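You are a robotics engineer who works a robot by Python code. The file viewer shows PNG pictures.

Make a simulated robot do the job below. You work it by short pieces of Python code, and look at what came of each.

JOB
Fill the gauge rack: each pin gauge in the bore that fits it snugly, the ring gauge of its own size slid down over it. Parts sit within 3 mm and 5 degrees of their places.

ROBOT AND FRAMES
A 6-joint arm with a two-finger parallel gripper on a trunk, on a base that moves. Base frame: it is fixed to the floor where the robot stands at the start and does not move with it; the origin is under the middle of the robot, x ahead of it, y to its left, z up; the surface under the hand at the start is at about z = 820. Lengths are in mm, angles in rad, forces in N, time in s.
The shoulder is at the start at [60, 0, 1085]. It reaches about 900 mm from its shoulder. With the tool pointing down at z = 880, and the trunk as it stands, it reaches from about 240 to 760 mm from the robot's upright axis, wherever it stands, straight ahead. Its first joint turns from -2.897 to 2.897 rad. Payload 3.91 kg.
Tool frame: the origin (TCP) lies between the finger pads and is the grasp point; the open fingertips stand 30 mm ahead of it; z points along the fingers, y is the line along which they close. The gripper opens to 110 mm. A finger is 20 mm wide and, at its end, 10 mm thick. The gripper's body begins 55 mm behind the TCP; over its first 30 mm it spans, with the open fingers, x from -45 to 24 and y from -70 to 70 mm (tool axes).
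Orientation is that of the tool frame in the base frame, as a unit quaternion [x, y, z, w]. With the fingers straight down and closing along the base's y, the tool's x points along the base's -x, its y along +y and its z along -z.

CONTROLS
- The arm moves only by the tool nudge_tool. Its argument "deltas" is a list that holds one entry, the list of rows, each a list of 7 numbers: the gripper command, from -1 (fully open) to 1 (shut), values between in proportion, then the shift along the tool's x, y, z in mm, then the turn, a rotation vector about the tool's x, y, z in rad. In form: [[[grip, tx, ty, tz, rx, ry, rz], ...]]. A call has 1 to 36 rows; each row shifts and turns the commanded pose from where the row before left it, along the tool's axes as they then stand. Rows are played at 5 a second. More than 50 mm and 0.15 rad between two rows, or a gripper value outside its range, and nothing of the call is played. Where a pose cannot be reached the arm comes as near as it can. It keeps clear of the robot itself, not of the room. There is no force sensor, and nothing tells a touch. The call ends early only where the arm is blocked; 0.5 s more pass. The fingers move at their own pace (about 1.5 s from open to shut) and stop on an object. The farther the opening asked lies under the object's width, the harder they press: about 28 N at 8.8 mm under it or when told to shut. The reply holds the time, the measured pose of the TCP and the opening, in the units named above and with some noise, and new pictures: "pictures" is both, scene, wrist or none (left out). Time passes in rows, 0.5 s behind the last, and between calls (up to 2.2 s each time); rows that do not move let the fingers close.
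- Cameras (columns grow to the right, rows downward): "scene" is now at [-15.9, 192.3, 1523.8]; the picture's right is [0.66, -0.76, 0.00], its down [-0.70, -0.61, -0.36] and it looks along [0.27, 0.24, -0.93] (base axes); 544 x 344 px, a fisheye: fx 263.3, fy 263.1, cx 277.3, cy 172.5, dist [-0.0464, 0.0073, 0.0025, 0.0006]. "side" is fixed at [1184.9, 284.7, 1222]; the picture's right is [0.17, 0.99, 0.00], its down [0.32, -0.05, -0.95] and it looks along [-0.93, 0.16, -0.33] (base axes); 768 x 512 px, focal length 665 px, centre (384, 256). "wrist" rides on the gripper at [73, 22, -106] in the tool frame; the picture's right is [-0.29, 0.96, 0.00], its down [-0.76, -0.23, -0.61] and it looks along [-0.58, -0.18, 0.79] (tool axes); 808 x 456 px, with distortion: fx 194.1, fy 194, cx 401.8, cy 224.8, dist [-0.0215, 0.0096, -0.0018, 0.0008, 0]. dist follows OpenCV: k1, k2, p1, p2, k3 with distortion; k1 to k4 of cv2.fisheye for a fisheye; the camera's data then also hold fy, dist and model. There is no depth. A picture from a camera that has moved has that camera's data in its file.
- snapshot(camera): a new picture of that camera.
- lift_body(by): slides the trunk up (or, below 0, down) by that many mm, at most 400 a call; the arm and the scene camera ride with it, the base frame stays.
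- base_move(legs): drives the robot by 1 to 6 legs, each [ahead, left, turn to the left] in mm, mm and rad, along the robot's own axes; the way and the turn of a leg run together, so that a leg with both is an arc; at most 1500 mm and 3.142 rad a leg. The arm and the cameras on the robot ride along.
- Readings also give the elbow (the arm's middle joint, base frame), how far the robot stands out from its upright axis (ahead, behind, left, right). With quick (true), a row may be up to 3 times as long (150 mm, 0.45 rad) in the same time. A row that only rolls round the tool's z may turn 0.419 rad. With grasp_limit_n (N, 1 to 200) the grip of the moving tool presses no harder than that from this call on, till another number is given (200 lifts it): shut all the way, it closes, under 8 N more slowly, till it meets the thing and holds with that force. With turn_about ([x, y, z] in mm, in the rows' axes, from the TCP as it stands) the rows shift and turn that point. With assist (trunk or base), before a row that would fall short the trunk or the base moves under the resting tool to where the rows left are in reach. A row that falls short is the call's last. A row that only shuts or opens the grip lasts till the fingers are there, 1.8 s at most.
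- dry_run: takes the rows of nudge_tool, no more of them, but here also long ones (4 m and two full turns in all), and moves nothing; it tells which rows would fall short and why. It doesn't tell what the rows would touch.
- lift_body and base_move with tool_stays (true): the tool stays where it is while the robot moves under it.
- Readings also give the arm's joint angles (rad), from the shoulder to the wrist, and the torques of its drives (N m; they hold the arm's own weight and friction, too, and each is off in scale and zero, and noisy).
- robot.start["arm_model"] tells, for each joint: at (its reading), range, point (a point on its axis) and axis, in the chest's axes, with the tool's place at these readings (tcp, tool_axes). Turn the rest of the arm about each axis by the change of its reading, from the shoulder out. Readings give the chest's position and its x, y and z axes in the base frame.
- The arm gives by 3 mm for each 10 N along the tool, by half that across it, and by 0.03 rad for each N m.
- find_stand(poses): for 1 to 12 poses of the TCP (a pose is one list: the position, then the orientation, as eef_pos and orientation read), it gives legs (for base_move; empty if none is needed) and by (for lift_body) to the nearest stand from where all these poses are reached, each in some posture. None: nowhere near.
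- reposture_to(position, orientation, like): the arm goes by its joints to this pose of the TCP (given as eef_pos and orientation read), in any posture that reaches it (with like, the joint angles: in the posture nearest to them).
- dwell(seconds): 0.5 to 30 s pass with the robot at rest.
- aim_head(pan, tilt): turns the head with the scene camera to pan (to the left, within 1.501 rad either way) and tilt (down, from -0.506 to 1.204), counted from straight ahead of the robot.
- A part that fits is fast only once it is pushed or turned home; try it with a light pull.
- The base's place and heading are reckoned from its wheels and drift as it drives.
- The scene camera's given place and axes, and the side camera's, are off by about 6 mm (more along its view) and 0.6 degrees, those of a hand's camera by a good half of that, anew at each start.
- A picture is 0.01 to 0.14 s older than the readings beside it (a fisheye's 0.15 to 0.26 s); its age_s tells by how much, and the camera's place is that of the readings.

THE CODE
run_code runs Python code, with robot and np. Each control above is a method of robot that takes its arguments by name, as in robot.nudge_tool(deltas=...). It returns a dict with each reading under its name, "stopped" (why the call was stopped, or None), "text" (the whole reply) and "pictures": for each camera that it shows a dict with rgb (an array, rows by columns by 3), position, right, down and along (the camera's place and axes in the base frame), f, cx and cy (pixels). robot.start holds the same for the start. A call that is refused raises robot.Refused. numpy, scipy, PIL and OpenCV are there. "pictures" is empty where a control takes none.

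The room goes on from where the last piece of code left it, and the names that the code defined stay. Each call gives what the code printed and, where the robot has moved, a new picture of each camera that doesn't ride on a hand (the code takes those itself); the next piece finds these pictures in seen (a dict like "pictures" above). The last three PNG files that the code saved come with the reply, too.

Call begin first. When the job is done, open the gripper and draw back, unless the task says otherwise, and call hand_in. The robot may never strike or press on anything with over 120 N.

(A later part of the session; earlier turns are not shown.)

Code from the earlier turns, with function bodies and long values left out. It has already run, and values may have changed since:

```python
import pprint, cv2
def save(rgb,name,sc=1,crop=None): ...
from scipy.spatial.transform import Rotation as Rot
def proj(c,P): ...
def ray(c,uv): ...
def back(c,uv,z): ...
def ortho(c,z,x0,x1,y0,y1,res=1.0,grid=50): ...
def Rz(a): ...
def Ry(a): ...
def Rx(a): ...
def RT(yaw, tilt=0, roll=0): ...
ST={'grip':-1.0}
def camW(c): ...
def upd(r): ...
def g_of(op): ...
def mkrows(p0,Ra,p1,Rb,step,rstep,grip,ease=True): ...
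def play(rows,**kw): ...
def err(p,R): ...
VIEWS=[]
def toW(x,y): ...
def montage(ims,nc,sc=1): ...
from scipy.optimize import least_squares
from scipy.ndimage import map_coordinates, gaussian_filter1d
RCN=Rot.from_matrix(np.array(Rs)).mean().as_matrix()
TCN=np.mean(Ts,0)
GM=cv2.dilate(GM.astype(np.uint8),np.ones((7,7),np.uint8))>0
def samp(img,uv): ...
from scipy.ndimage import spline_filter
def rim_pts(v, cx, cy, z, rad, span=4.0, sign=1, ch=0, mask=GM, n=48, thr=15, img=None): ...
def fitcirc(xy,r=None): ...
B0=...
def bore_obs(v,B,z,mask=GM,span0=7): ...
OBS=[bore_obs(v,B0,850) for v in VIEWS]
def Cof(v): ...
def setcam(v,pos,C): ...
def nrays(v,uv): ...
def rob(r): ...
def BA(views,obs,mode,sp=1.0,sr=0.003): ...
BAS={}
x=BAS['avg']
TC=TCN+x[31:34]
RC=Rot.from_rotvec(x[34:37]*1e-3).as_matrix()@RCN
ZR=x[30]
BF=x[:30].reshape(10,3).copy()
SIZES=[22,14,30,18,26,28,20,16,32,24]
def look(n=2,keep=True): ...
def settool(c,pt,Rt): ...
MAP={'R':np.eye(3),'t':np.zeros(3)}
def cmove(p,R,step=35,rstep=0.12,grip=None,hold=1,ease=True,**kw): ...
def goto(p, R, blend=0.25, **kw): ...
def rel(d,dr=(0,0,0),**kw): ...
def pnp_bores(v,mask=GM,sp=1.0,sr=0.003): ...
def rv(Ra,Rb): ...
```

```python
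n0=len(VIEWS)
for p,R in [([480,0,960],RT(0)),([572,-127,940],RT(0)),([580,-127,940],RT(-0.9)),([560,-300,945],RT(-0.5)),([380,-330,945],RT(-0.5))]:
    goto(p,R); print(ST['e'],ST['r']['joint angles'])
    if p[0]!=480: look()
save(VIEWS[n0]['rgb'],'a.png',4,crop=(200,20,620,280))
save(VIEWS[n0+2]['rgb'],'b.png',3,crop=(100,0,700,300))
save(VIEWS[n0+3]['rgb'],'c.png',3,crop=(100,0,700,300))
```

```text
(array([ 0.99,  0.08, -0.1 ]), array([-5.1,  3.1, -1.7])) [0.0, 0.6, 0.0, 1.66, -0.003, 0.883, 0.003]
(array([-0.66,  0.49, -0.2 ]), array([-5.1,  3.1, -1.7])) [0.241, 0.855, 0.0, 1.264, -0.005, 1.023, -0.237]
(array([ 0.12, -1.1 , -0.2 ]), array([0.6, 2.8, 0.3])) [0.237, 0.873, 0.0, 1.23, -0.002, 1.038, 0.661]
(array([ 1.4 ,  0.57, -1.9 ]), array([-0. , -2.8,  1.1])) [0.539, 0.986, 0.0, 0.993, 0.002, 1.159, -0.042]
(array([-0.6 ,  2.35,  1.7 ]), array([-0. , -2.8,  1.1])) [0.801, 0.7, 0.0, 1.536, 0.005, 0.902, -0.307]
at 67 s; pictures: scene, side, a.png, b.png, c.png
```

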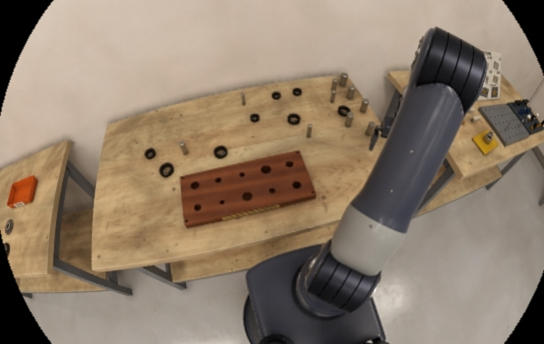

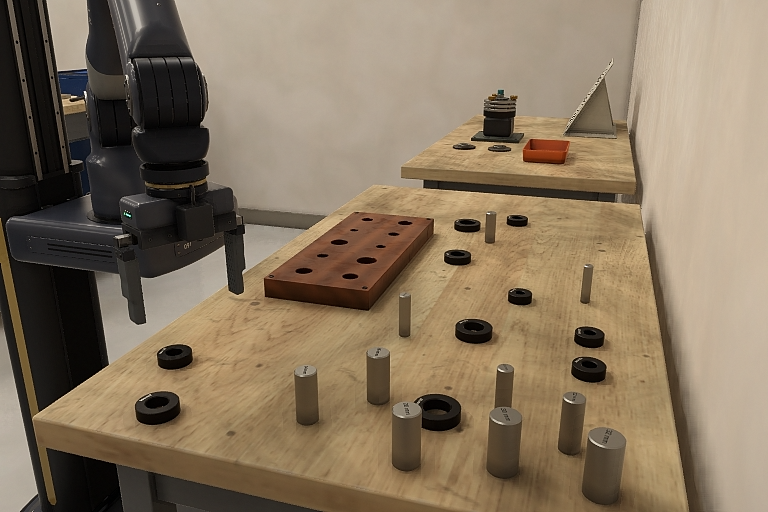

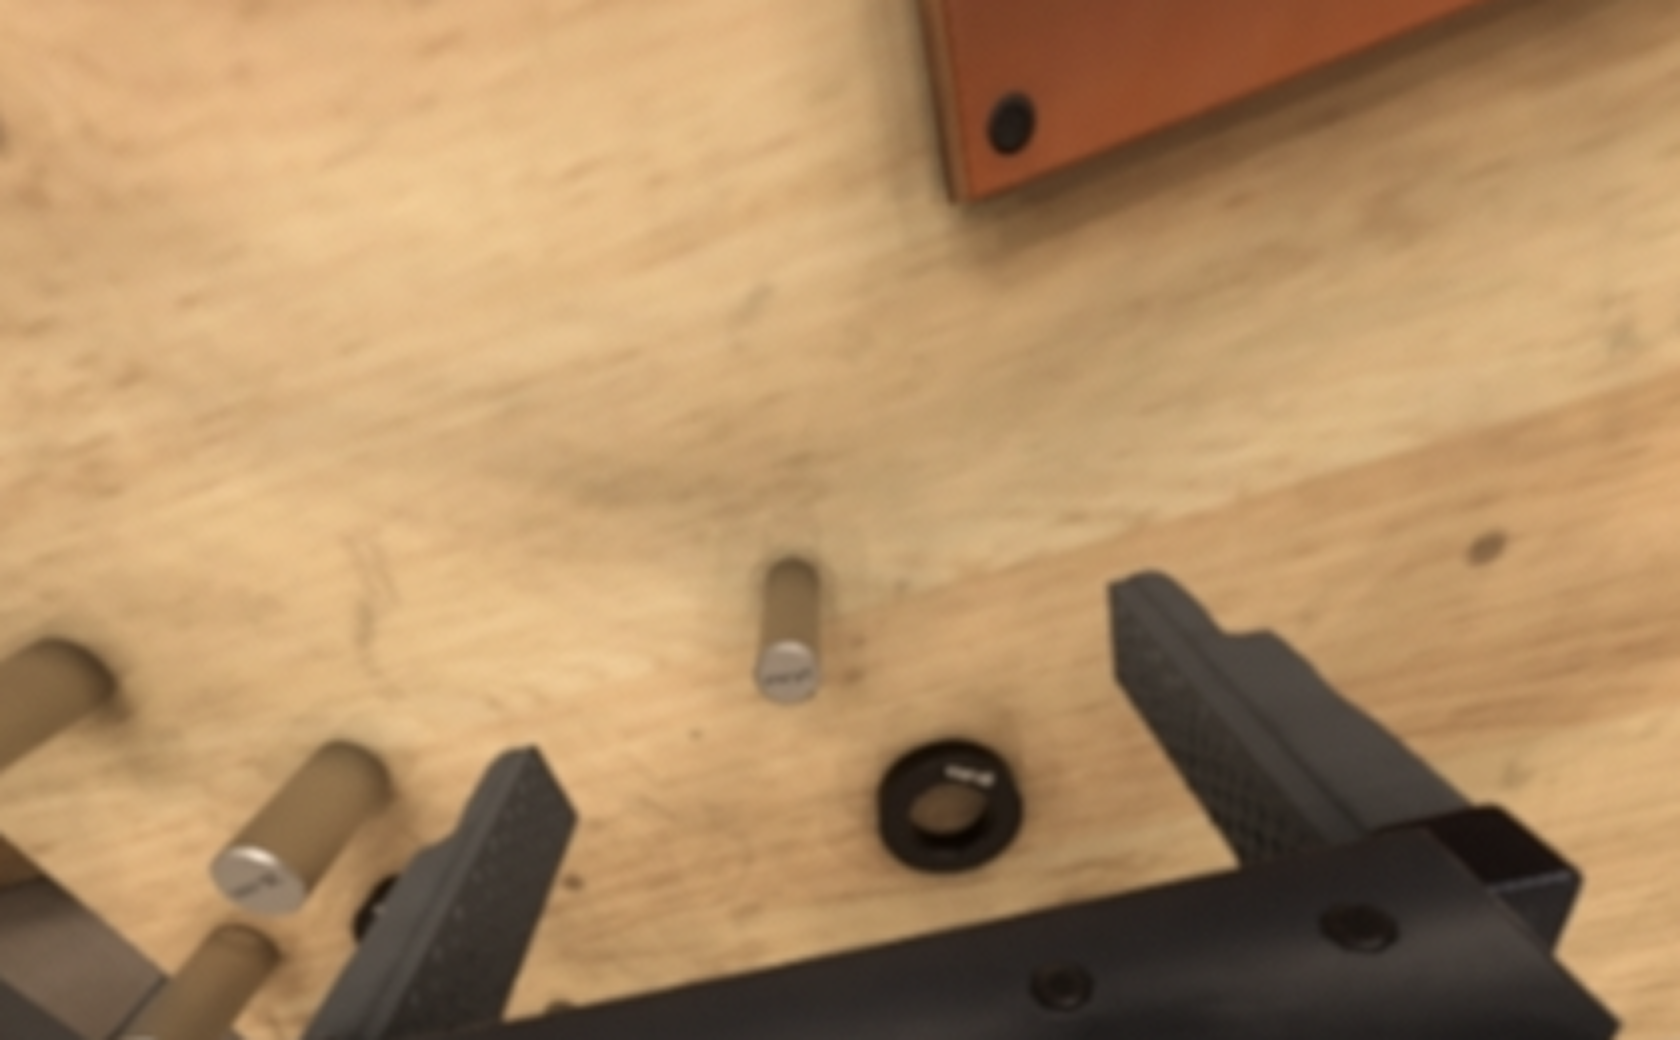

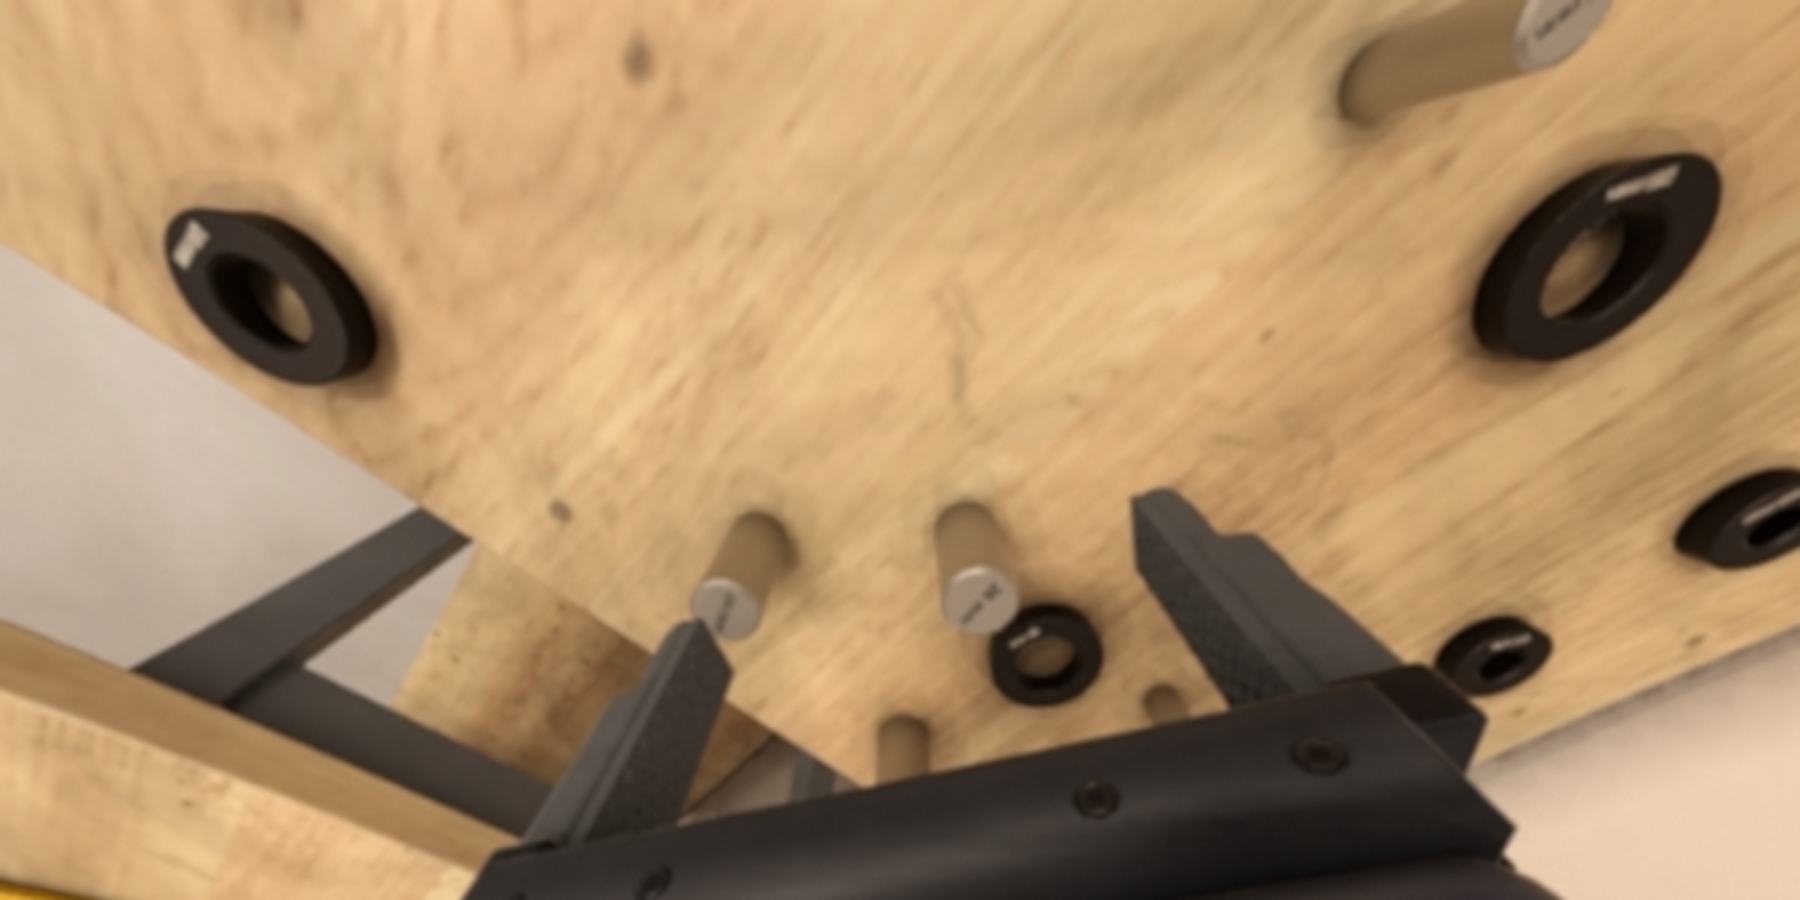

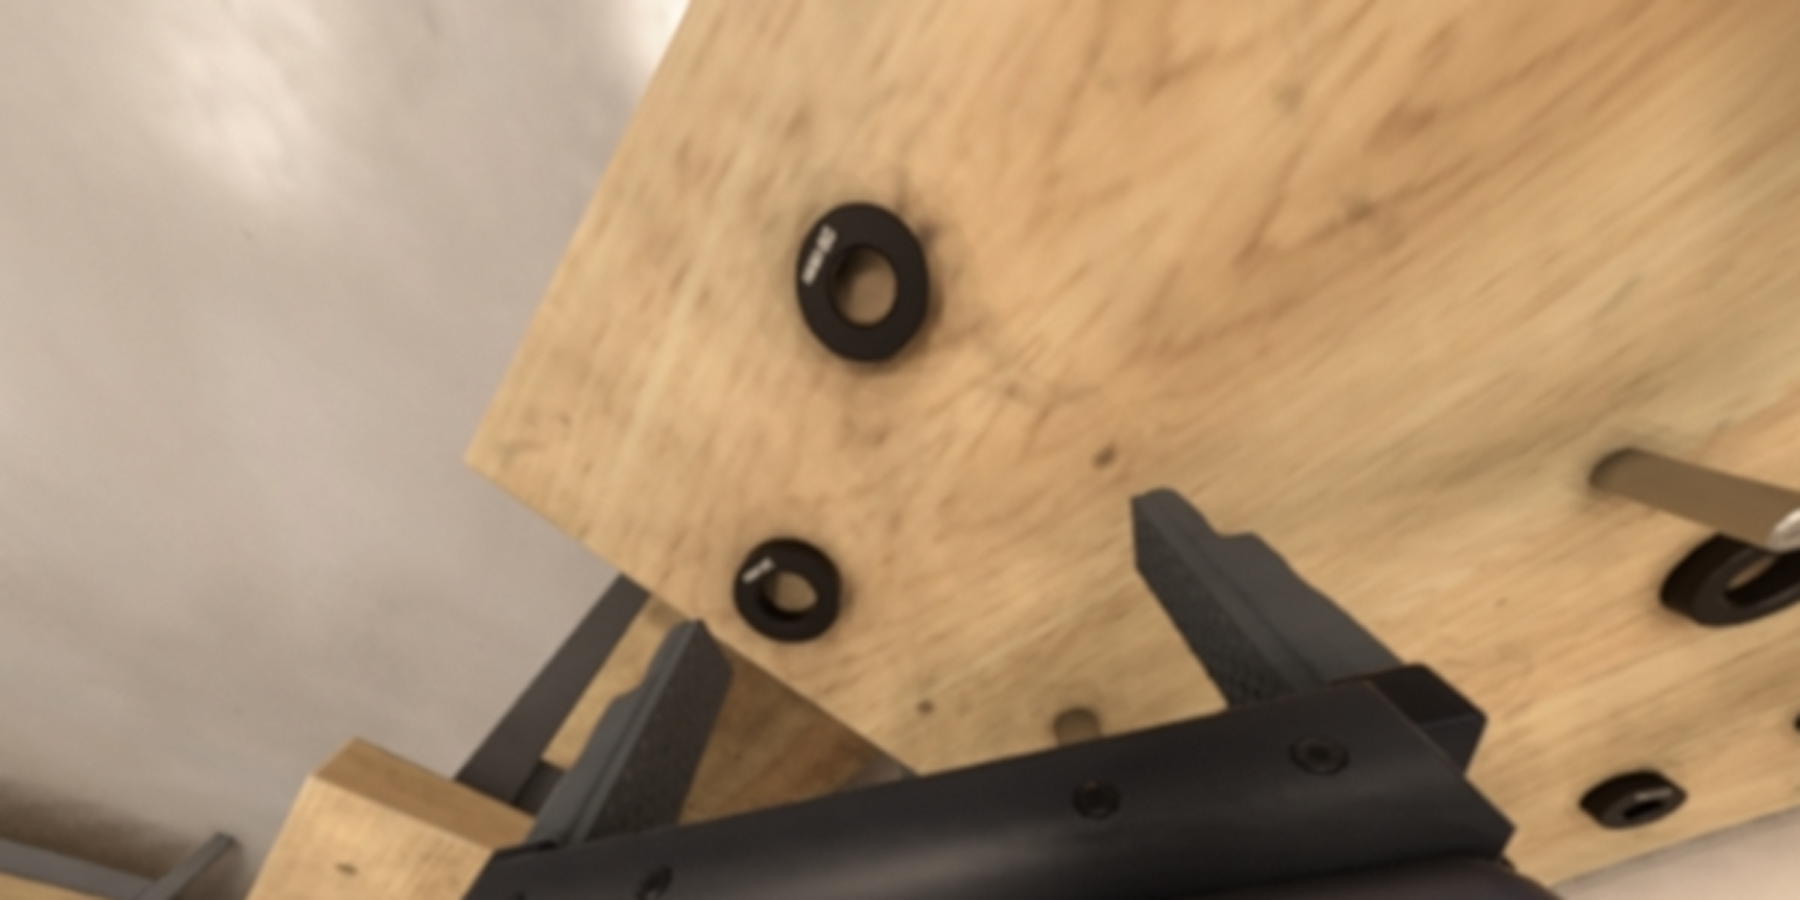

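```python
FE={'L':(0.4,0.4,0.2),'R':(1,0,0),'grey':(-0.6,0,1),'red':(0.6,-1,0)}
def feat(v,k):
    cache=v.setdefault('_f',{})
    if k not in cache: cache[k]=spline_filter(v['rgb'].astype(float)@np.array(FE[k],float))
    return cache[k]
def basis(ax):
    ax=ax/np.linalg.norm(ax); e1=np.array([1.,0,0])-ax*ax[0]; e1/=np.linalg.norm(e1); return e1,np.cross(ax,e1),ax
def circ(c,ax,r,th):
    e1,e2,_=basis(ax); n=np.cos(th)[:,None]*e1+np.sin(th)[:,None]*e2; return c+r*n,n
def camang(v,c,ax,r):
    e1,e2,_=basis(ax); d=v['position']-c; a=np.arctan2(d@e2,d@e1); h=np.hypot(d@e1,d@e2); return a,np.arccos(min(r/h,1.0))
def pin_cont(v,c,ax,r,L,parts=('top','side','bot'),lo=0.08):
    # c: centre of the top face; returns list of (points, outward dirs, tangents, feature, sign)
    a,b=camang(v,c,ax,r); out=[]; ax=ax/np.linalg.norm(ax)
    if 'top' in parts:
        P,n=circ(c-ax*0.5,ax,r-0.3,a+np.linspace(0,2*np.pi,40,endpoint=False)); out.append((P,n,np.cross(ax,n),'grey',-1))
    if 'side' in parts and b>0.3:
        for sg in (1,-1):
            P,n=circ(c,ax,r,np.array([a+sg*b])); t=np.linspace(0.12,1-lo,14)*L
            out.append((P-t[:,None]*ax,np.repeat(n,len(t),0),np.tile(ax,(len(t),1)),'R',1))
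    if 'bot' in parts and b>0.3:
        P,n=circ(c-ax*(L-0.7),ax,r,a+np.linspace(-b,b,16)*0.9); out.append((P,n,np.cross(ax,n),'R',1))
    return out
def ring_cont(v,c,ax,ro,ri,H,parts=('out','in')):
    ax=ax/np.linalg.norm(ax); out=[]
    if 'out' in parts:
        a,b=camang(v,c,ax,ro)
        P,n=circ(c,ax,ro,a+np.pi+np.linspace(-1,1,36)*(np.pi-b)*0.96); out.append((P,n,np.cross(ax,n),'R',1))
        P,n=circ(c-ax*H,ax,ro,a+np.linspace(-1,1,24)*b*0.94); out.append((P,n,np.cross(ax,n),'R',1))
    if 'in' in parts:
        a,b=camang(v,c,ax,ri); th=a+np.linspace(0,2*np.pi,48,endpoint=False)
        for c1,c2 in ((c,c-ax*H),(c-ax*H,c)):
            P,n=circ(c1,ax,ri,th); d=P-v['position']; Q=P+d*(((c2-P)@ax)/(d@ax))[:,None]
            ok=np.linalg.norm(Q-c2,axis=1)<ri-2.0
            out.append((P,-n,np.cross(ax,n),'R',1,ok))
    return out
def measure(v,conts,span,mask,thr=3.0):
    # for each contour: index, pixel found, normal
    res=[];ss=np.arange(-span,span+1e-6,0.1);H,W=v['rgb'].shape[:2]
    for ct in conts:
        P,n,t,k,sg=ct[:5]; u=proj(v,P); tt=proj(v,P+0.1*t)-u; nn=np.c_[-tt[:,1],tt[:,0]]; nn/=np.linalg.norm(nn,axis=1,keepdims=True)+1e-12
        nn*=np.sign(((proj(v,P+0.1*n)-u)*nn).sum(1))[:,None]
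        U=u[:,None]+nn[:,None]*ss[None,:,None]; ok=~np.isnan(U).any((1,2)); U=np.nan_to_num(U)
        ok&=(U[...,0].min(1)>2)&(U[...,1].min(1)>2)&(U[...,0].max(1)<W-3)&(U[...,1].max(1)<H-3)
        if len(ct)>5: ok&=ct[5]
        if mask is not None:
            Ui=np.nan_to_num(u).round().astype(int); ok&=~mask[Ui[:,1].clip(0,H-1),Ui[:,0].clip(0,W-1)]
        g=gaussian_filter1d(samp(feat(v,k),U),4,axis=1,order=1,mode='nearest')*10; g=np.abs(g) if sg==0 else sg*g
        kk=g.argmax(1); gm=g.max(1); ok&=(kk>3)&(kk<len(ss)-4)&(gm>thr)
        i=np.where(ok)[0]; res.append((i,U[i,kk[i]],nn[i],gm[i]))
    return res
def cfit(views,model,x0,sig,spans=(6,3,2.5),masks=None,xp=None):
    # model(v,x)->contours; sig: prior widths (0 = fixed)
    x=np.array(x0,float); xp=x.copy() if xp is None else np.array(xp,float); sig=np.array(sig,float); fr=sig>0
    masks=masks if masks is not None else [gmask(v) for v in views]
    for span in spans:
        M=[measure(v,model(v,x),span,m) for v,m in zip(views,masks)]
        def f(y):
            xx=x.copy(); xx[fr]=y; res=[]
            for v,m in zip(views,M):
                for ct,(i,u,nn,g) in zip(model(v,xx),m):
                    res.append(rob(((proj(v,ct[0][i])-u)*nn).sum(1)/0.3))
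            return np.concatenate(res+[(y-xp[fr])/sig[fr]])
        o=least_squares(f,x[fr]); x[fr]=o.x
    r=o.fun[:-fr.sum()]; return x,dict(n=len(r),rms=round(float(np.sqrt(np.mean(r**2))*0.3),2) if len(r) else None,M=M)
def gmask(v): return GM
def overlay(v,conts,M=None,sc=8,pad=12,box=None):
    us=[proj(v,c[0][c[5]] if len(c)>5 else c[0]) for c in conts]; allu=np.vstack(us); H,W=v['rgb'].shape[:2]
    if box is None:
        cx,cy=(np.nanmin(allu,0)+np.nanmax(allu,0))/2; box=50
    else: cx,cy=(np.nanmin(allu,0)+np.nanmax(allu,0))/2
    x0,y0=int(cx-box),int(cy-box); A=np.array([[sc,0,-x0*sc],[0,sc,-y0*sc]],float)
    im=cv2.warpAffine(v['rgb'],A,(2*box*sc,2*box*sc),flags=cv2.INTER_CUBIC)
    for u in allu:
        if not np.isnan(u).any(): cv2.circle(im,tuple(((u-[x0,y0])*sc).round().astype(int).tolist()),1,(0,255,0),-1)
    if M:
        for m in M:
            for u in m[1]: cv2.circle(im,tuple(((u-[x0,y0])*sc).round().astype(int).tolist()),1,(0,0,255),-1)
    return im
UP=np.array([0,0,1.])
pinM=lambda v,x: pin_cont(v,x[:3],UP,x[3],x[4])
ringM=lambda v,x: ring_cont(v,x[:3],UP,x[3],x[4],x[5])
def tri(vs,uvs):
    A=np.zeros((3,3));b=np.zeros(3)
    for v,uv in zip(vs,uvs):
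        d=ray(v,uv)[0];M=np.eye(3)-np.outer(d,d);A+=M;b+=M@v['position']
    return np.linalg.solve(A,b)
print('p16 top',back(VIEWS[n0],[200+788/4,20+672/4],880),'p26',back(VIEWS[n0+2],[100+980/3,600/3],880),'p24',back(VIEWS[n0+2],[100+725/3,607/3],880))
print('rings',back(VIEWS[n0+3],[100+862/3,277/3],835),back(VIEWS[n0+3],[100+786/3,595/3],835),back(VIEWS[n0],[200+950/4,20+812/4],835))
ims=[]
c=back(VIEWS[n0],[200+788/4,20+672/4],880)[0]
vs=VIEWS[n0:n0+2]; x,inf=cfit(vs,pinM,[*c,8,60],[5,5,5,2,5]); print(x.round(2),inf['n'],inf['rms']); ims+=[overlay(v,pinM(v,x),m,sc=5) for v,m in zip(vs,inf['M'])]
c=back(VIEWS[n0],[200+950/4,20+812/4],835)[0]
vs=VIEWS[n0:n0+3]; x,inf=cfit(vs,ringM,[*c,27,14,15],[5,5,5,4,4,5]); print(x.round(2),inf['n'],inf['rms']); ims+=[overlay(v,ringM(v,x),m,sc=5) for v,m in zip(vs,inf['M'])]
save(montage(ims,3),'a.png')
```

```text
p16 top [[ 576.29151823 -133.48185673  880.        ]] p26 [[ 593.69172898 -299.00240484  880.        ]] p24 [[ 535.08619705 -359.50396359  880.        ]]
rings [[ 324.74665572 -292.31526224  835.        ]] [[ 375.99135188 -397.53647155  835.        ]] [[ 662.53241936 -105.63822867  835.        ]]
[ 576.74 -134.22  878.24    7.59   57.31] 166 0.3
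[ 666.21 -106.94  833.07   24.65   14.64   12.28] 234 0.27
at 67 s; pictures: a.png
```

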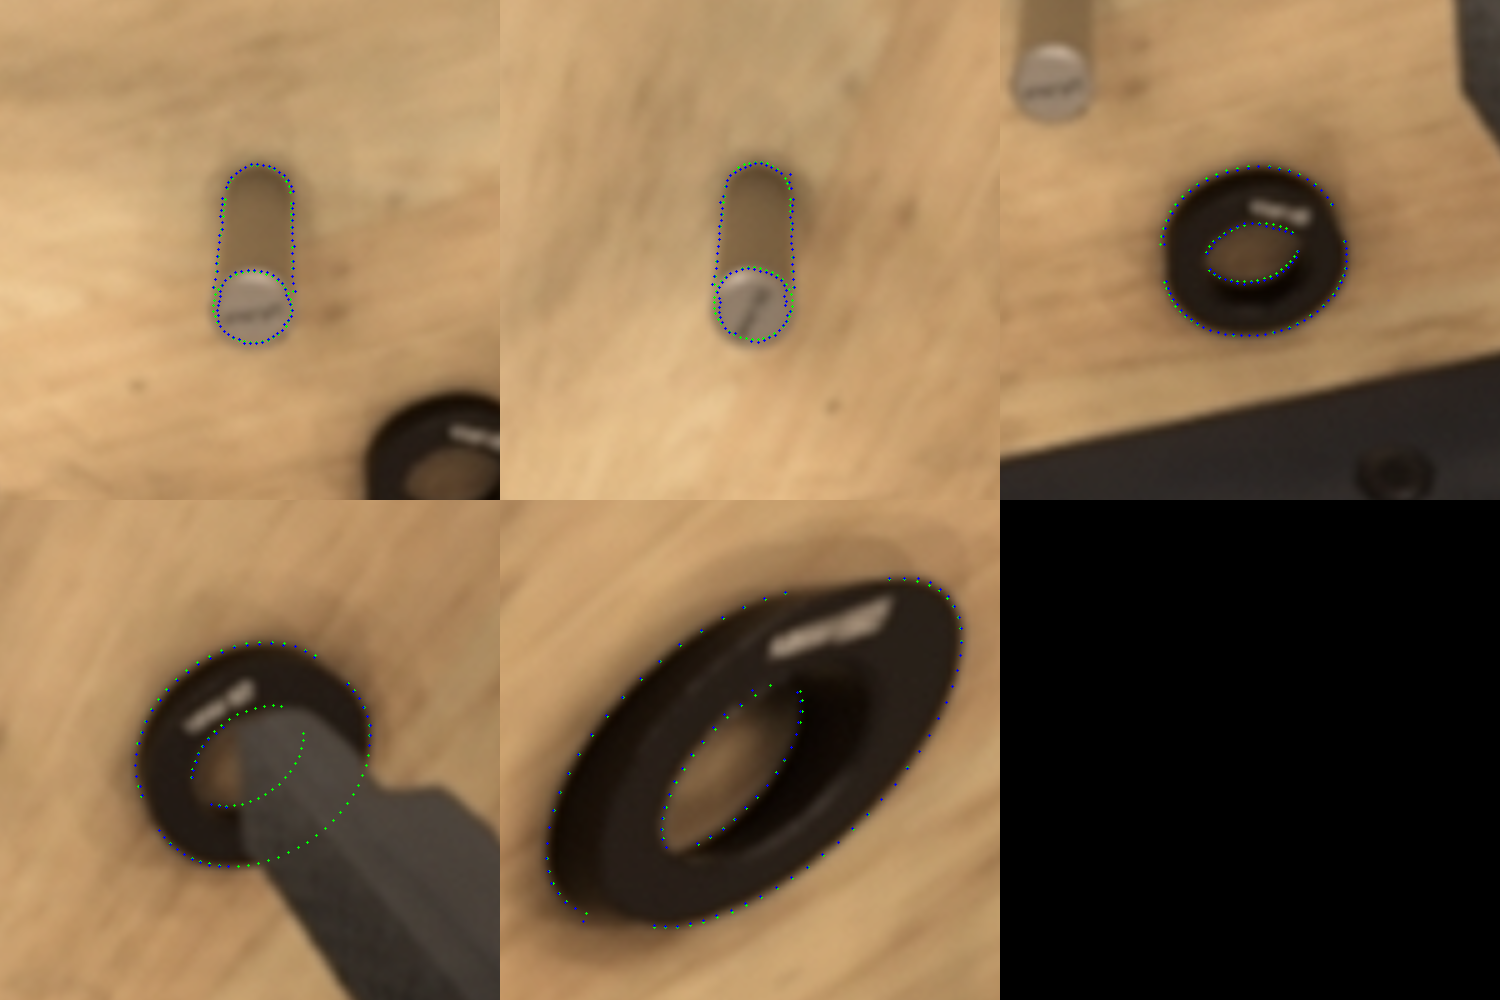

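```python
def lin(rgb):
    x=rgb.astype(float)/255; return np.where(x<0.04045,x/12.92,((x+0.055)/1.055)**2.4)*255
FE={'L':(0.4,0.4,0.2),'R':(1,0,0),'grey':(-0.35,0,1),'red':(0.4,-1,0)}
def feat(v,k):
    cache=v.setdefault('_f',{})
    if k not in cache: cache[k]=spline_filter(lin(v['rgb'])@np.array(FE[k],float))
    return cache[k]
for v in VIEWS: v.pop('_f',None); v['spl0']=feat(v,'R')
c=back(VIEWS[n0],[200+788/4,20+672/4],880)[0]
vs=VIEWS[n0:n0+2]; x,inf=cfit(vs,pinM,[*c,8,60],[5,5,5,2,5]); print(x.round(2),inf['n'],inf['rms']); ims=[overlay(v,pinM(v,x),m,sc=5) for v,m in zip(vs,inf['M'])]
c=back(VIEWS[n0],[200+950/4,20+812/4],835)[0]
vs=VIEWS[n0:n0+3]; x,inf=cfit(vs,ringM,[*c,27,14,15],[5,5,5,4,4,5]); print(x.round(2),inf['n'],inf['rms']); ims+=[overlay(v,ringM(v,x),m,sc=5) for v,m in zip(vs,inf['M'])]
for c,r in (([593.7,-299,880],13),([535,-359.5,880],12)):
    vs=VIEWS[n0+2:n0+3]; x,inf=cfit(vs,pinM,[*c,r,60],[5,5,0,2,5]); print(x.round(2),inf['n'],inf['rms'])
for c,ro,ri in (([324.7,-292,833],21,10),([376,-397.5,833],22,12)):
    vs=VIEWS[n0+2:n0+4]; x,inf=cfit(vs,ringM,[*c,ro,ri,13],[5,5,5,4,4,5]); print(x.round(2),inf['n'],inf['rms'])
OBS=[bore_obs(v,BF,ZR) for v in VIEWS[:15]]
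o=BA(VIEWS[:15],OBS,'avg',sp=0.6,sr=0.002); x=o.x; d=x[37:].reshape(-1,6)
print('cost',round(o.cost,1),'z',x[30].round(2),'dT',x[31:34].round(2),'dR',x[34:37].round(2),'pose sd',d.std(0).round(2)); print(x[:30].reshape(10,3).round(2)*[1,1,2]); XBA=x
```

```text
[ 576.72 -134.24  878.63    7.6    58.72] 165 0.37
[ 666.3  -106.98  833.08   25.11   14.37   12.72] 228 0.25
[ 593.74 -299.7   880.     12.8    58.13] 82 0.4
[ 535.36 -360.24  880.     11.36   58.34] 73 0.43
[ 326.3  -294.54  833.29   21.17   10.     13.42] 60 0.17
[ 377.59 -400.56  831.82   23.17   12.22   12.88] 163 0.24
cost 620.0 z 851.11 dT [-0.45 -2.71  2.39] dR [-2.34 -1.3   3.33] pose sd [0.5  0.47 0.42 1.45 1.01 1.31]
[[379.79 277.27  23.22]
 [380.01 201.37  15.44]
 [380.26 125.52  31.12]
 [380.49  49.71  19.18]
 [380.68 -26.05  27.06]
 [457.72 277.59  29.1 ]
 [457.97 201.6   21.26]
 [458.19 125.66  17.3 ]
 [458.27  49.78  32.96]
 [458.42 -26.08  24.86]]
at 67 s; pictures: none, as the robot has not moved
```

```python
x=XBA; TC=TCN+x[31:34]; RC=Rot.from_rotvec(x[34:37]*1e-3).as_matrix()@RCN; ZR=x[30]; BF=x[:30].reshape(10,3).copy()
CT=settool(VIEWS[0],np.zeros(3),np.eye(3))  # camera in the tool frame
def box_pts(x0,x1,y0,y1,z0,z1): return np.array([[a,b,c] for a in (x0,x1) for b in (y0,y1) for c in (z0,z1)],float)
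def finger_boxes(op):
    out=[]
    for sg in (1,-1):
        out+= [box_pts(-10,10,sg*op/2,sg*(op/2+10),0,30), box_pts(-10,10,sg*op/2,sg*(op/2+16),-55,4)]
    return out
v=VIEWS[n0]; im=cv2.resize(v['rgb'][130:300,260:620],None,fx=4,fy=4,interpolation=cv2.INTER_CUBIC)
for b in finger_boxes(109.8):
    u=(proj(CT,b)-[260,130]+0.5)*4-0.5
    for i in range(8):
        for j in range(i):
            if bin(i^j).count('1')==1: cv2.line(im,tuple(u[i].round().astype(int).tolist()),tuple(u[j].round().astype(int).tolist()),(0,255,0),1)
save(im,'a.png')
ims=[]
for i,j in ((1,2),(2,8),(13,2),(3,5)):
    v=VIEWS[i]; th=np.linspace(0,2*np.pi,24,endpoint=False)
    cs=[(circ(np.array([*BF[j,:2],ZR-dz]),UP,BF[j,2],th)[0],) for dz in (0,20,30)]
    w=dict(v); w['rgb']=(np.clip(v['rgb']*3.0,0,255)).astype(np.uint8); ims.append(overlay(w,cs,sc=12,box=30))
save(montage(ims,2),'b.png')
```

```text
at 67 s; pictures: a.png, b.png
```

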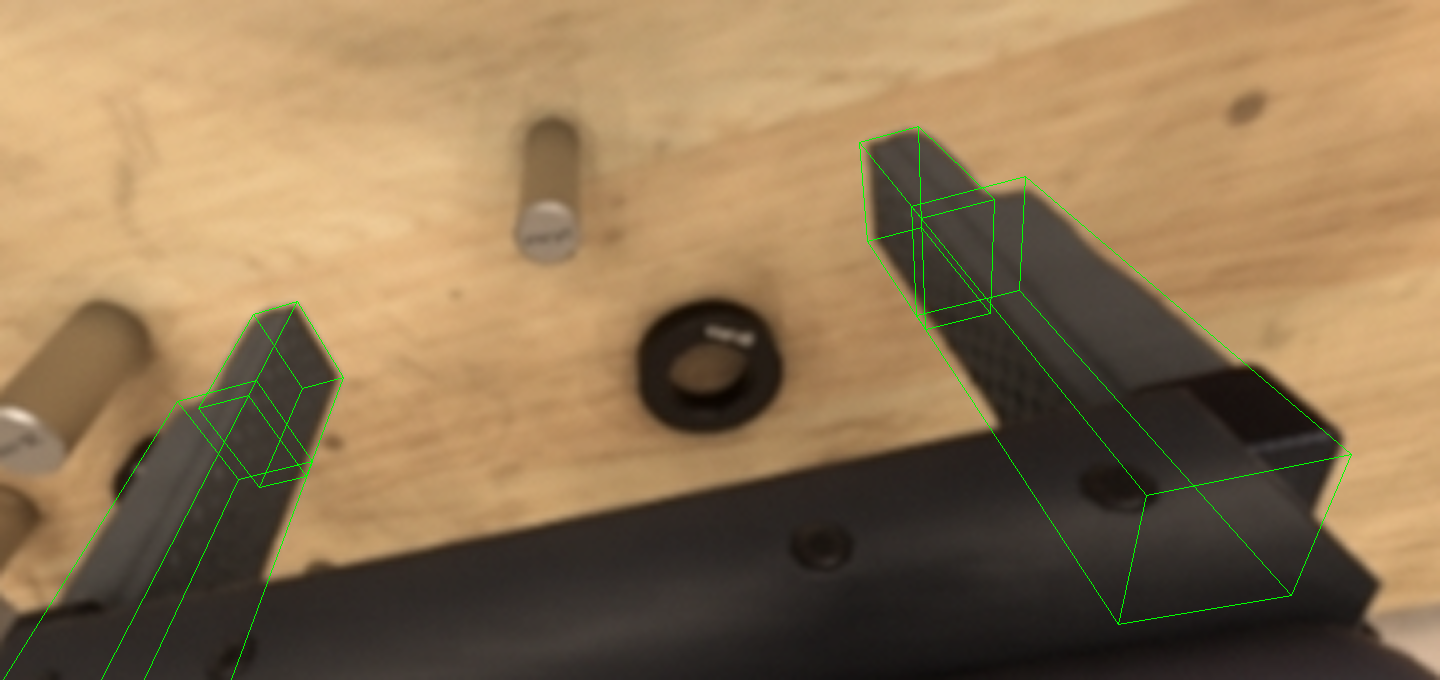

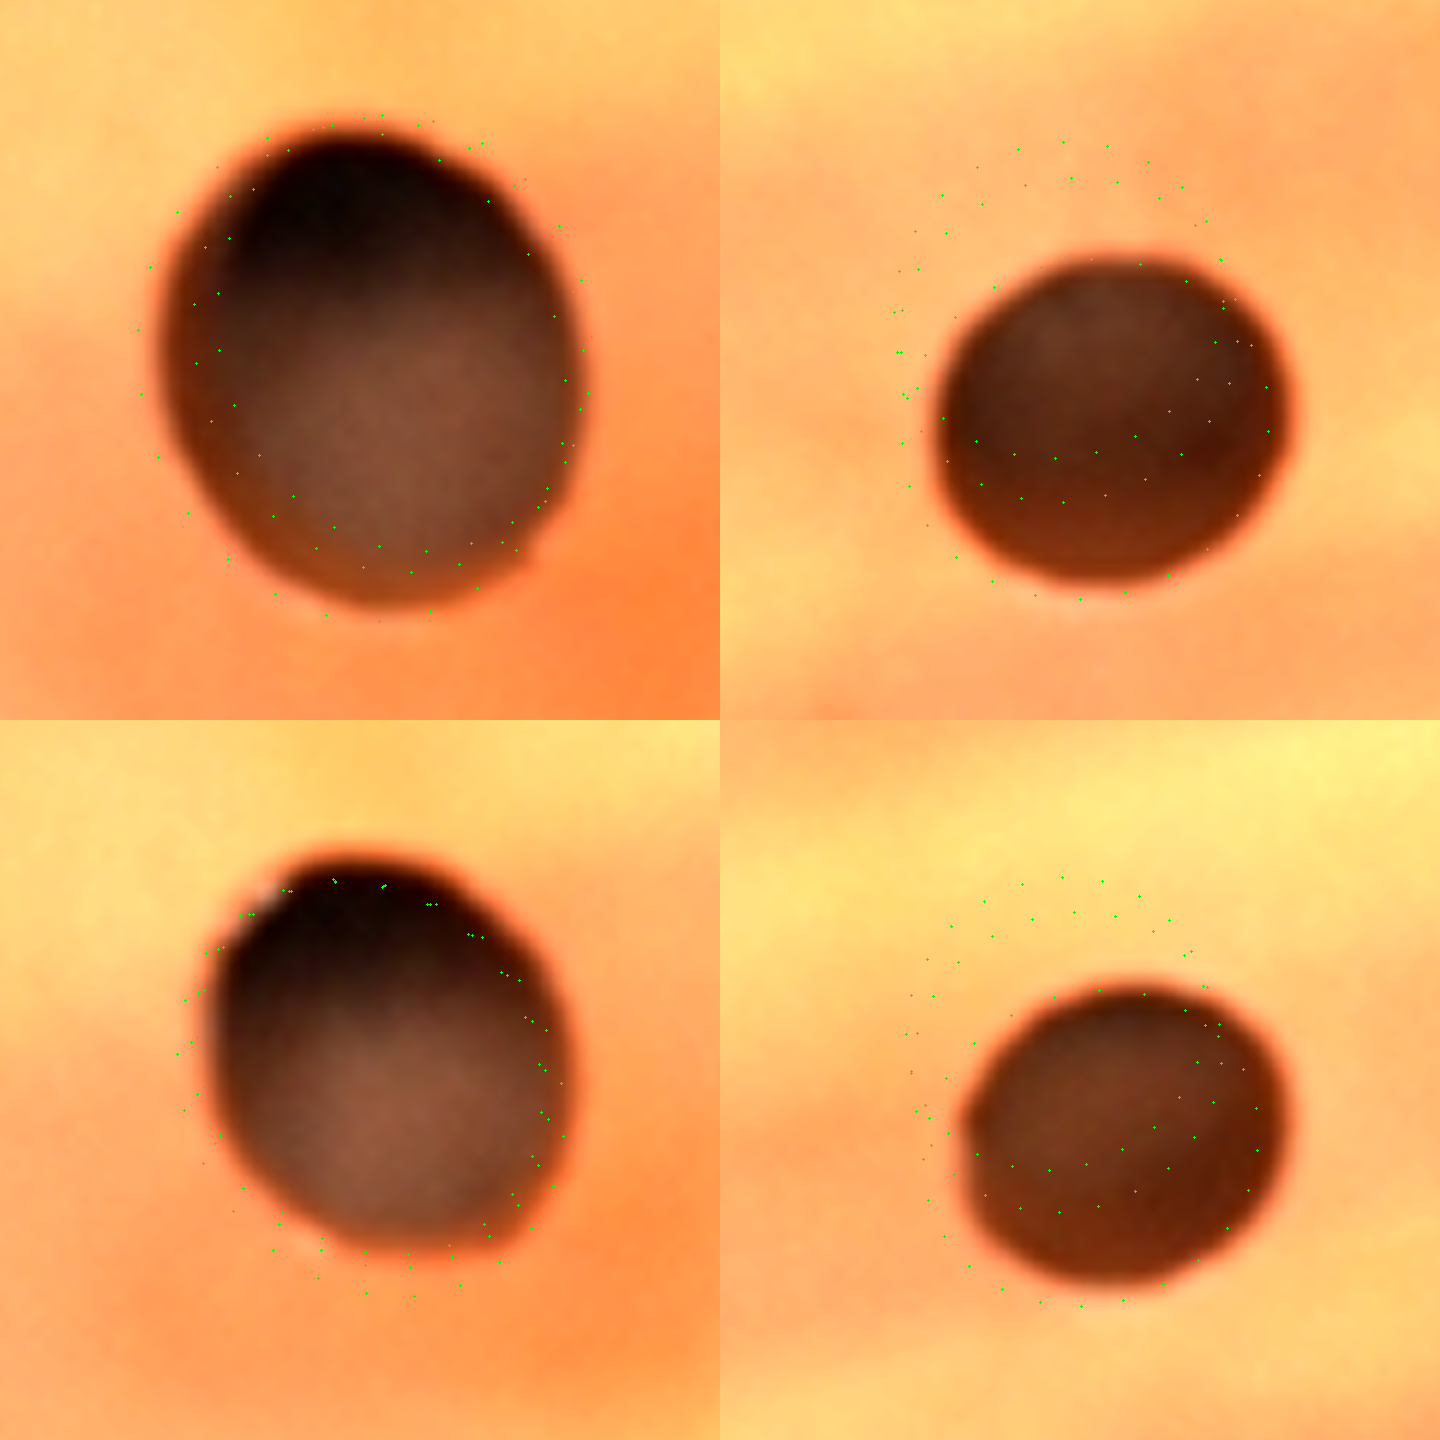

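```python
ZT=820.3; PL=59.5
BODY=np.zeros(GM.shape,np.uint8); cv2.fillPoly(BODY,[np.array([[258,284],[560,222],[604,266],[612,290],[780,456],[155,456],[228,335]])],1)
_gm={}
def gmask_op(op,dil=3):
    key=(round(op),dil)
    if key not in _gm:
        m=BODY.copy()
        for b in finger_boxes(op): cv2.fillConvexPoly(m,cv2.convexHull((proj(CT,b)*16).round().astype(np.int32)),1,shift=4)
        _gm[key]=cv2.dilate(m,cv2.getStructuringElement(cv2.MORPH_ELLIPSE,(2*dil+1,2*dil+1)))>0
    return _gm[key]
def gmask(v): return gmask_op(v['open'])
def pin_cont(v,c,ax,r,L,rt=None,parts=('top','side','bot'),lo=0.08):
    a,b=camang(v,c,ax,r); out=[]; ax=ax/np.linalg.norm(ax); rt=r-0.7 if rt is None else rt
    if 'top' in parts:
        P,n=circ(c-ax*0.3,ax,rt,a+np.linspace(0,2*np.pi,40,endpoint=False)); out.append((P,n,np.cross(ax,n),'grey',-1))
    if 'side' in parts and b>0.3:
        for sg in (1,-1):
            P,n=circ(c,ax,r,np.array([a+sg*b])); t=np.linspace(0.12,1-lo,14)*L
            out.append((P-t[:,None]*ax,np.repeat(n,len(t),0),np.tile(ax,(len(t),1)),'R',1))
    if 'bot' in parts and b>0.3:
        P,n=circ(c-ax*(L-0.7),ax,r,a+np.linspace(-b,b,16)*0.9); out.append((P,n,np.cross(ax,n),'R',1))
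    return out
pinM=lambda v,x: pin_cont(v,x[:3],UP,x[3],x[4],x[5])
def see_pin(v,xy,d,spans=(7,3,2.5),show=None):
    x,inf=cfit([v],pinM,[xy[0],xy[1],ZT+PL,d/2-0.1,PL,d/2-0.7],[10,10,0.5,0.5,0.5,0.5],spans=spans)
    if show is not None: show.append(overlay(v,pinM(v,x),inf['M'][0],sc=5))
    return x,inf
def setgrip(op=None,g=None,n=1,**kw):
    ST['grip']=g_of(op) if g is None else g
    r=play([[ST['grip'],0,0,0,0,0,0]]*n,**kw); return r
sh=[]
xy=np.array([576.7,-134.2]); R=RT(0)
goto([*xy,950],R,grip=g_of(46)); goto([*xy,925],R); v=look(); x,inf=see_pin(v,xy,16,show=sh); print(ST['open'],x.round(2),inf['n'],inf['rms'],v['p'].round(2),ST['e'])
xy=x[:2]; goto([*xy,900],R,step=15); v=look(); x,inf=see_pin(v,xy,16,show=sh); print(ST['open'],x.round(2),inf['n'],inf['rms'],v['p'].round(2),ST['e'])
xy=x[:2]; goto([*xy,885],R,step=10); v=look(); x,inf=see_pin(v,xy,16,show=sh); print(ST['open'],x.round(2),inf['n'],inf['rms'],v['p'].round(2),ST['e'],rv(v['R'],R).round(1))
save(montage(sh,3),'a.png')
```

```text
45.5 [ 576.15 -133.79  879.37    7.89   58.39    7.18] 84 0.3 [ 576.63 -133.48  925.71] (array([0.33, 0.27, 0.6 ]), array([5.5, 1.3, 1.1]))
45.5 [ 576.35 -134.39  879.27    7.83   58.37    7.18] 84 0.36 [ 576.21 -133.86  900.19] (array([-0.15, -0.56,  0.  ]), array([-4.8, -4.1,  1.1]))
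45.5 [ 576.63 -134.4   879.44    8.01   58.77    7.62] 80 0.5 [ 575.58 -134.85  884.91] (array([-0.35, -0.18,  0.7 ]), array([-4.8, -4.1,  1.1])) [-4.7 -3.3  0.5]
at 73 s; pictures: scene, side, a.png
```

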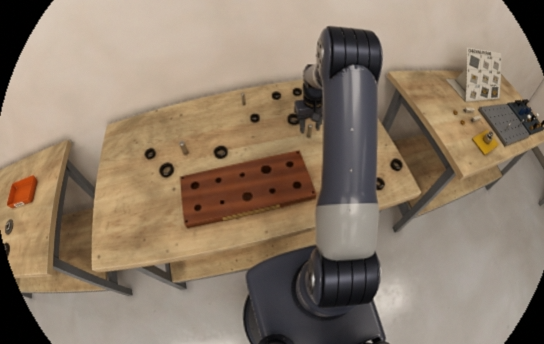

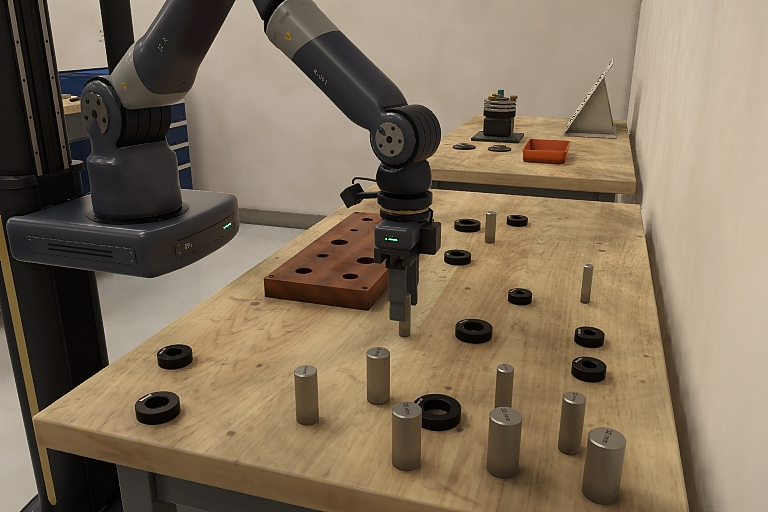

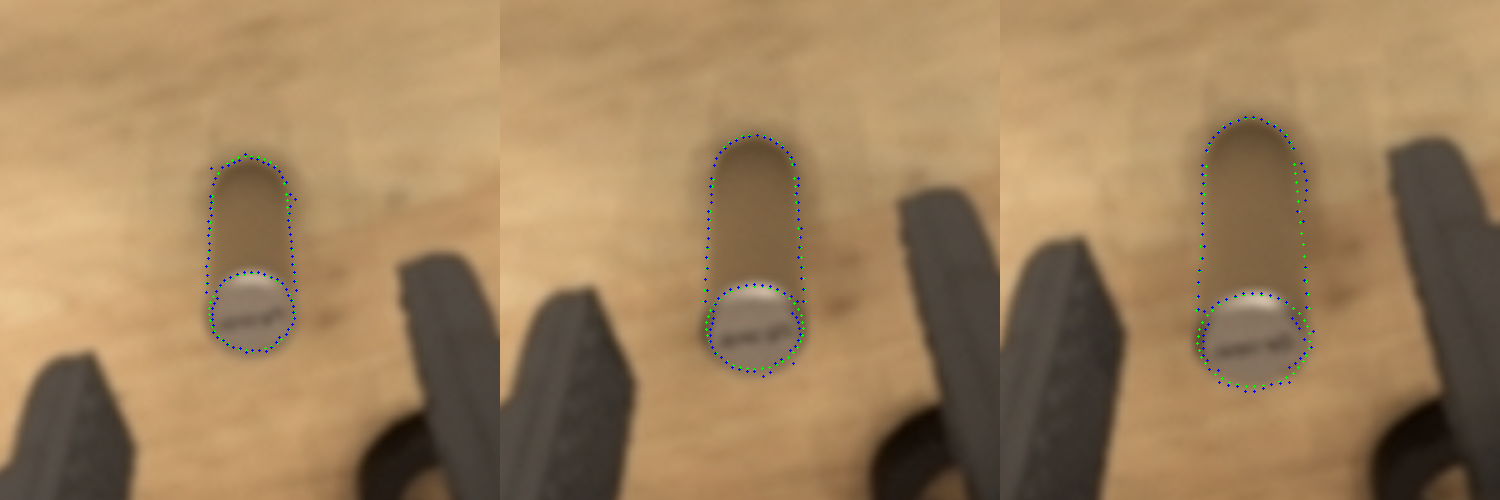

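```python
rel([0.9,0.4,0]); v0=look(); x,inf=see_pin(v0,xy,16); print('pin in tool',(v0['R'].T@(x[:3]-v0['p'])).round(2),'axis',(v0['R'].T@UP).round(4))
setgrip(22); print(ST['open']); setgrip(g=1.0); print(ST['open'],ST['r']['t']); v1=look()
rel([0,0,30],step=15); v2=look(); print(ST['open'])
rel([0,0,40],step=20); v3=look(); print(ST['open'])
save(montage([v['rgb'][110:260,340:470] for v in (v0,v1,v2,v3)],4,3.5),'a.png')
```

```text
pin in tool [0.18 0.53 5.31] axis [-0.0033 -0.0051 -1.    ]
21.6
15.1 75.4
15.1
15.1
at 78 s; pictures: scene, side, a.png
```

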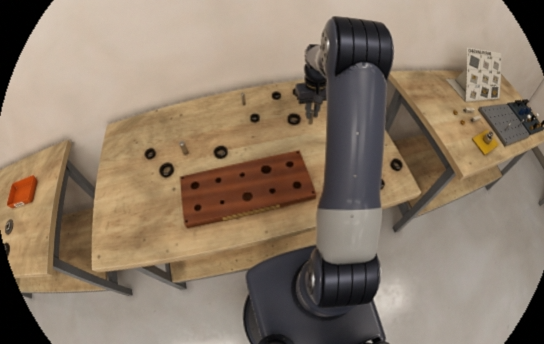

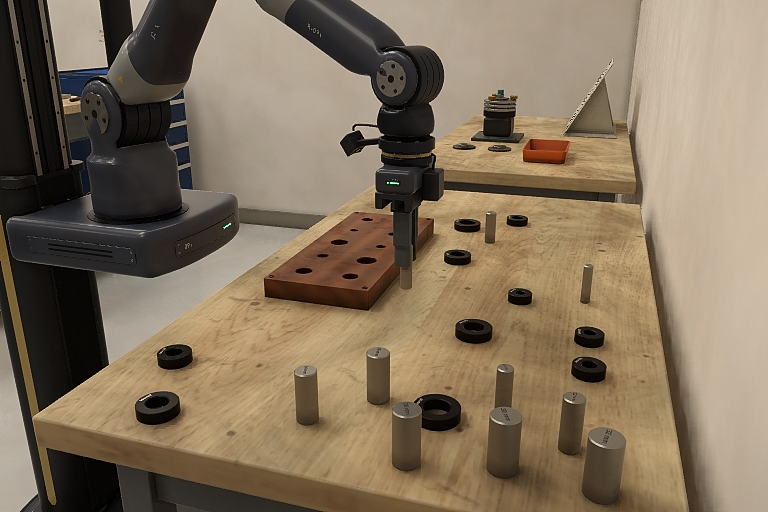

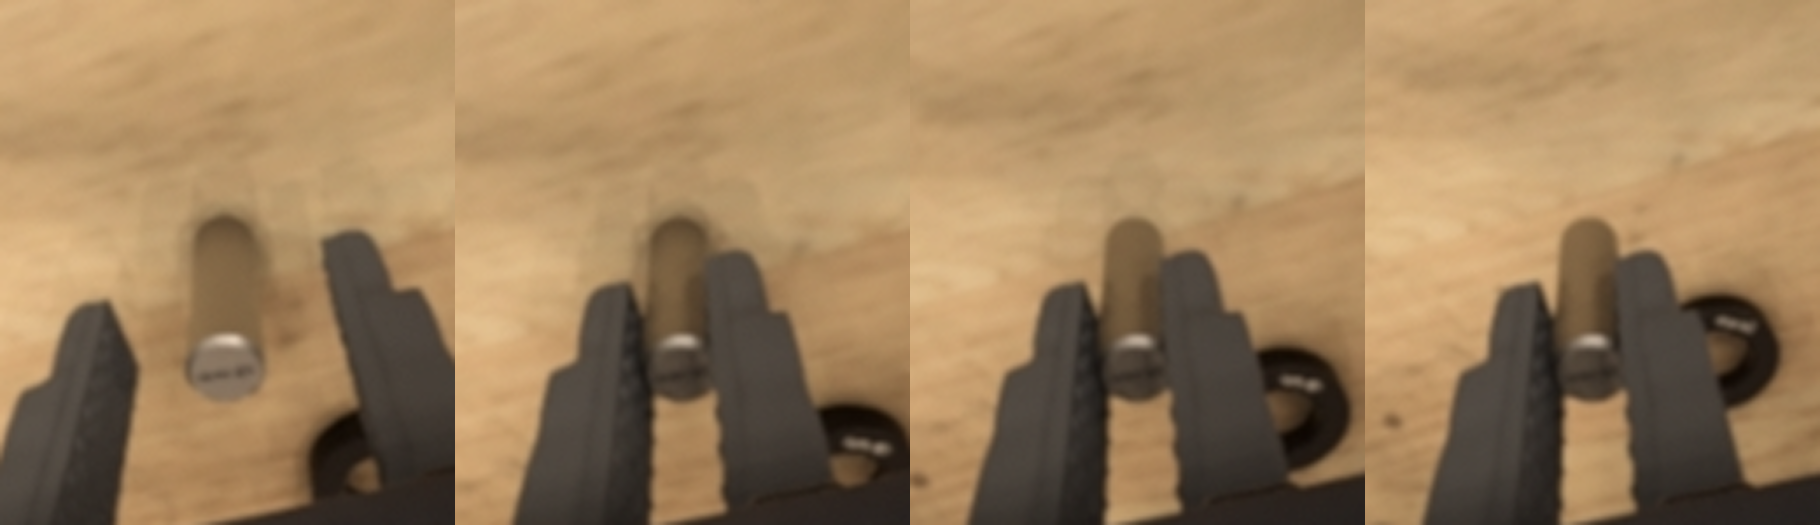

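```python
PL=60.0; CH=1.3
def pin_cont(v,c,ax,r,L=PL,parts=('far','near','side','bot'),t0=0.15,t1=0.92,sg_=1,fk='R'):
    a,b=camang(v,c,ax,r); out=[]; ax=ax/np.linalg.norm(ax)
    if 'far' in parts:
        P,n=circ(c-ax*CH,ax,r,a+np.pi+np.linspace(-1,1,24)*(np.pi-b)*0.9); out.append((P,n,np.cross(ax,n),fk,sg_))
    if 'near' in parts:
        P,n=circ(c-ax*0.9,ax,r-0.4,a+np.linspace(-1,1,12)*b*0.7); out.append((P,n,np.cross(ax,n),'grey',-1))
    if 'side' in parts and b>0.3:
        for sg in (1,-1):
            P,n=circ(c,ax,r,np.array([a+sg*b])); t=np.linspace(t0,t1,14)*L
            out.append((P-t[:,None]*ax,np.repeat(n,len(t),0),np.tile(ax,(len(t),1)),fk,sg_))
    if 'bot' in parts and b>0.3:
        P,n=circ(c-ax*(L-CH),ax,r,a+np.linspace(-b,b,24)*0.95); out.append((P,n,np.cross(ax,n),fk,sg_))
    return out
pinM=lambda v,x: pin_cont(v,x[:3],UP,x[3])
def see_pin(v,xy,d,spans=(7,3,2.5),show=None):
    x,inf=cfit([v],pinM,[xy[0],xy[1],ZT+PL,d/2-0.1],[10,10,0.5,0.5],spans=spans)
    if show is not None: show.append(overlay(v,pinM(v,x),inf['M'][0],sc=5))
    return x,inf
def intool(v): return settool(v,np.zeros(3),np.eye(3))
def axv(x): return np.array([x[4],x[5],-1.])/np.linalg.norm([x[4],x[5],1.])
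hpinM=lambda v,x: pin_cont(v,x[:3],axv(x),x[3],parts=('far','side','bot'),t0=0.5)
def held_pin(vs,x0,sig=(1,1,0.4,0.3,0.005,0.004),show=None,spans=(3,2.5)):
    ws=[intool(v) for v in vs]; x,inf=cfit(ws,hpinM,x0,sig,spans=spans,masks=[gmask_op(v['open'],2) for v in vs])
    if show is not None: show.append(overlay(ws[-1],hpinM(ws[-1],x),inf['M'][-1],sc=5))
    return x,inf
sh=[]
x,inf=see_pin(v0,xy,16,show=sh); c0=v0['R'].T@(x[:3]-v0['p']); a0=v0['R'].T@UP; print(x.round(2),c0.round(2),inf['n'],inf['rms'])
for v in (v1,v2,v3):
    x,inf=held_pin([v],[c0[0],0,c0[2],7.9,a0[0],0],show=sh); print(x.round(4),'bottom',(x[:3]-axv(x)*PL).round(2),inf['n'],inf['rms'])
HX=x
j=SIZES.index(16)
goto([*BF[j,:2],960],RT(0)); goto([*BF[j,:2],935],RT(0)); v=look()
w,dd,n=pnp_bores(v,mask=gmask(v)); print(dd.round(2),n,'bottom',(w['p']+w['R']@(HX[:3]-axv(HX)*PL)-[*BF[j,:2],ZR]).round(2),(w['R']@axv(HX)).round(4))
save(montage(sh,4,0.8),'a.png'); save(v['rgb'],'b.png',2,crop=(0,0,808,300))
```

```text
[ 576.76 -134.75  879.43    8.12] [-0.32  0.38  5.03] 85 0.39
[-0.6732  0.5895  5.055   7.9727 -0.0018 -0.0003] bottom [-0.56  0.61 65.05] 42 0.24
[-0.7505  0.428   4.9756  7.809  -0.0036 -0.0007] bottom [-0.53  0.47 64.98] 43 0.09
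[-0.7716  0.393   4.9499  7.772  -0.0041 -0.001 ] bottom [-0.53  0.45 64.95] 43 0.08
[ 0.6   0.42 -0.46 -2.82 -1.99  0.62 -0.56] 8 bottom [-0.99  0.51 19.05] [0.0007 0.0009 1.    ]
at 82 s; pictures: scene, side, a.png, b.png
```

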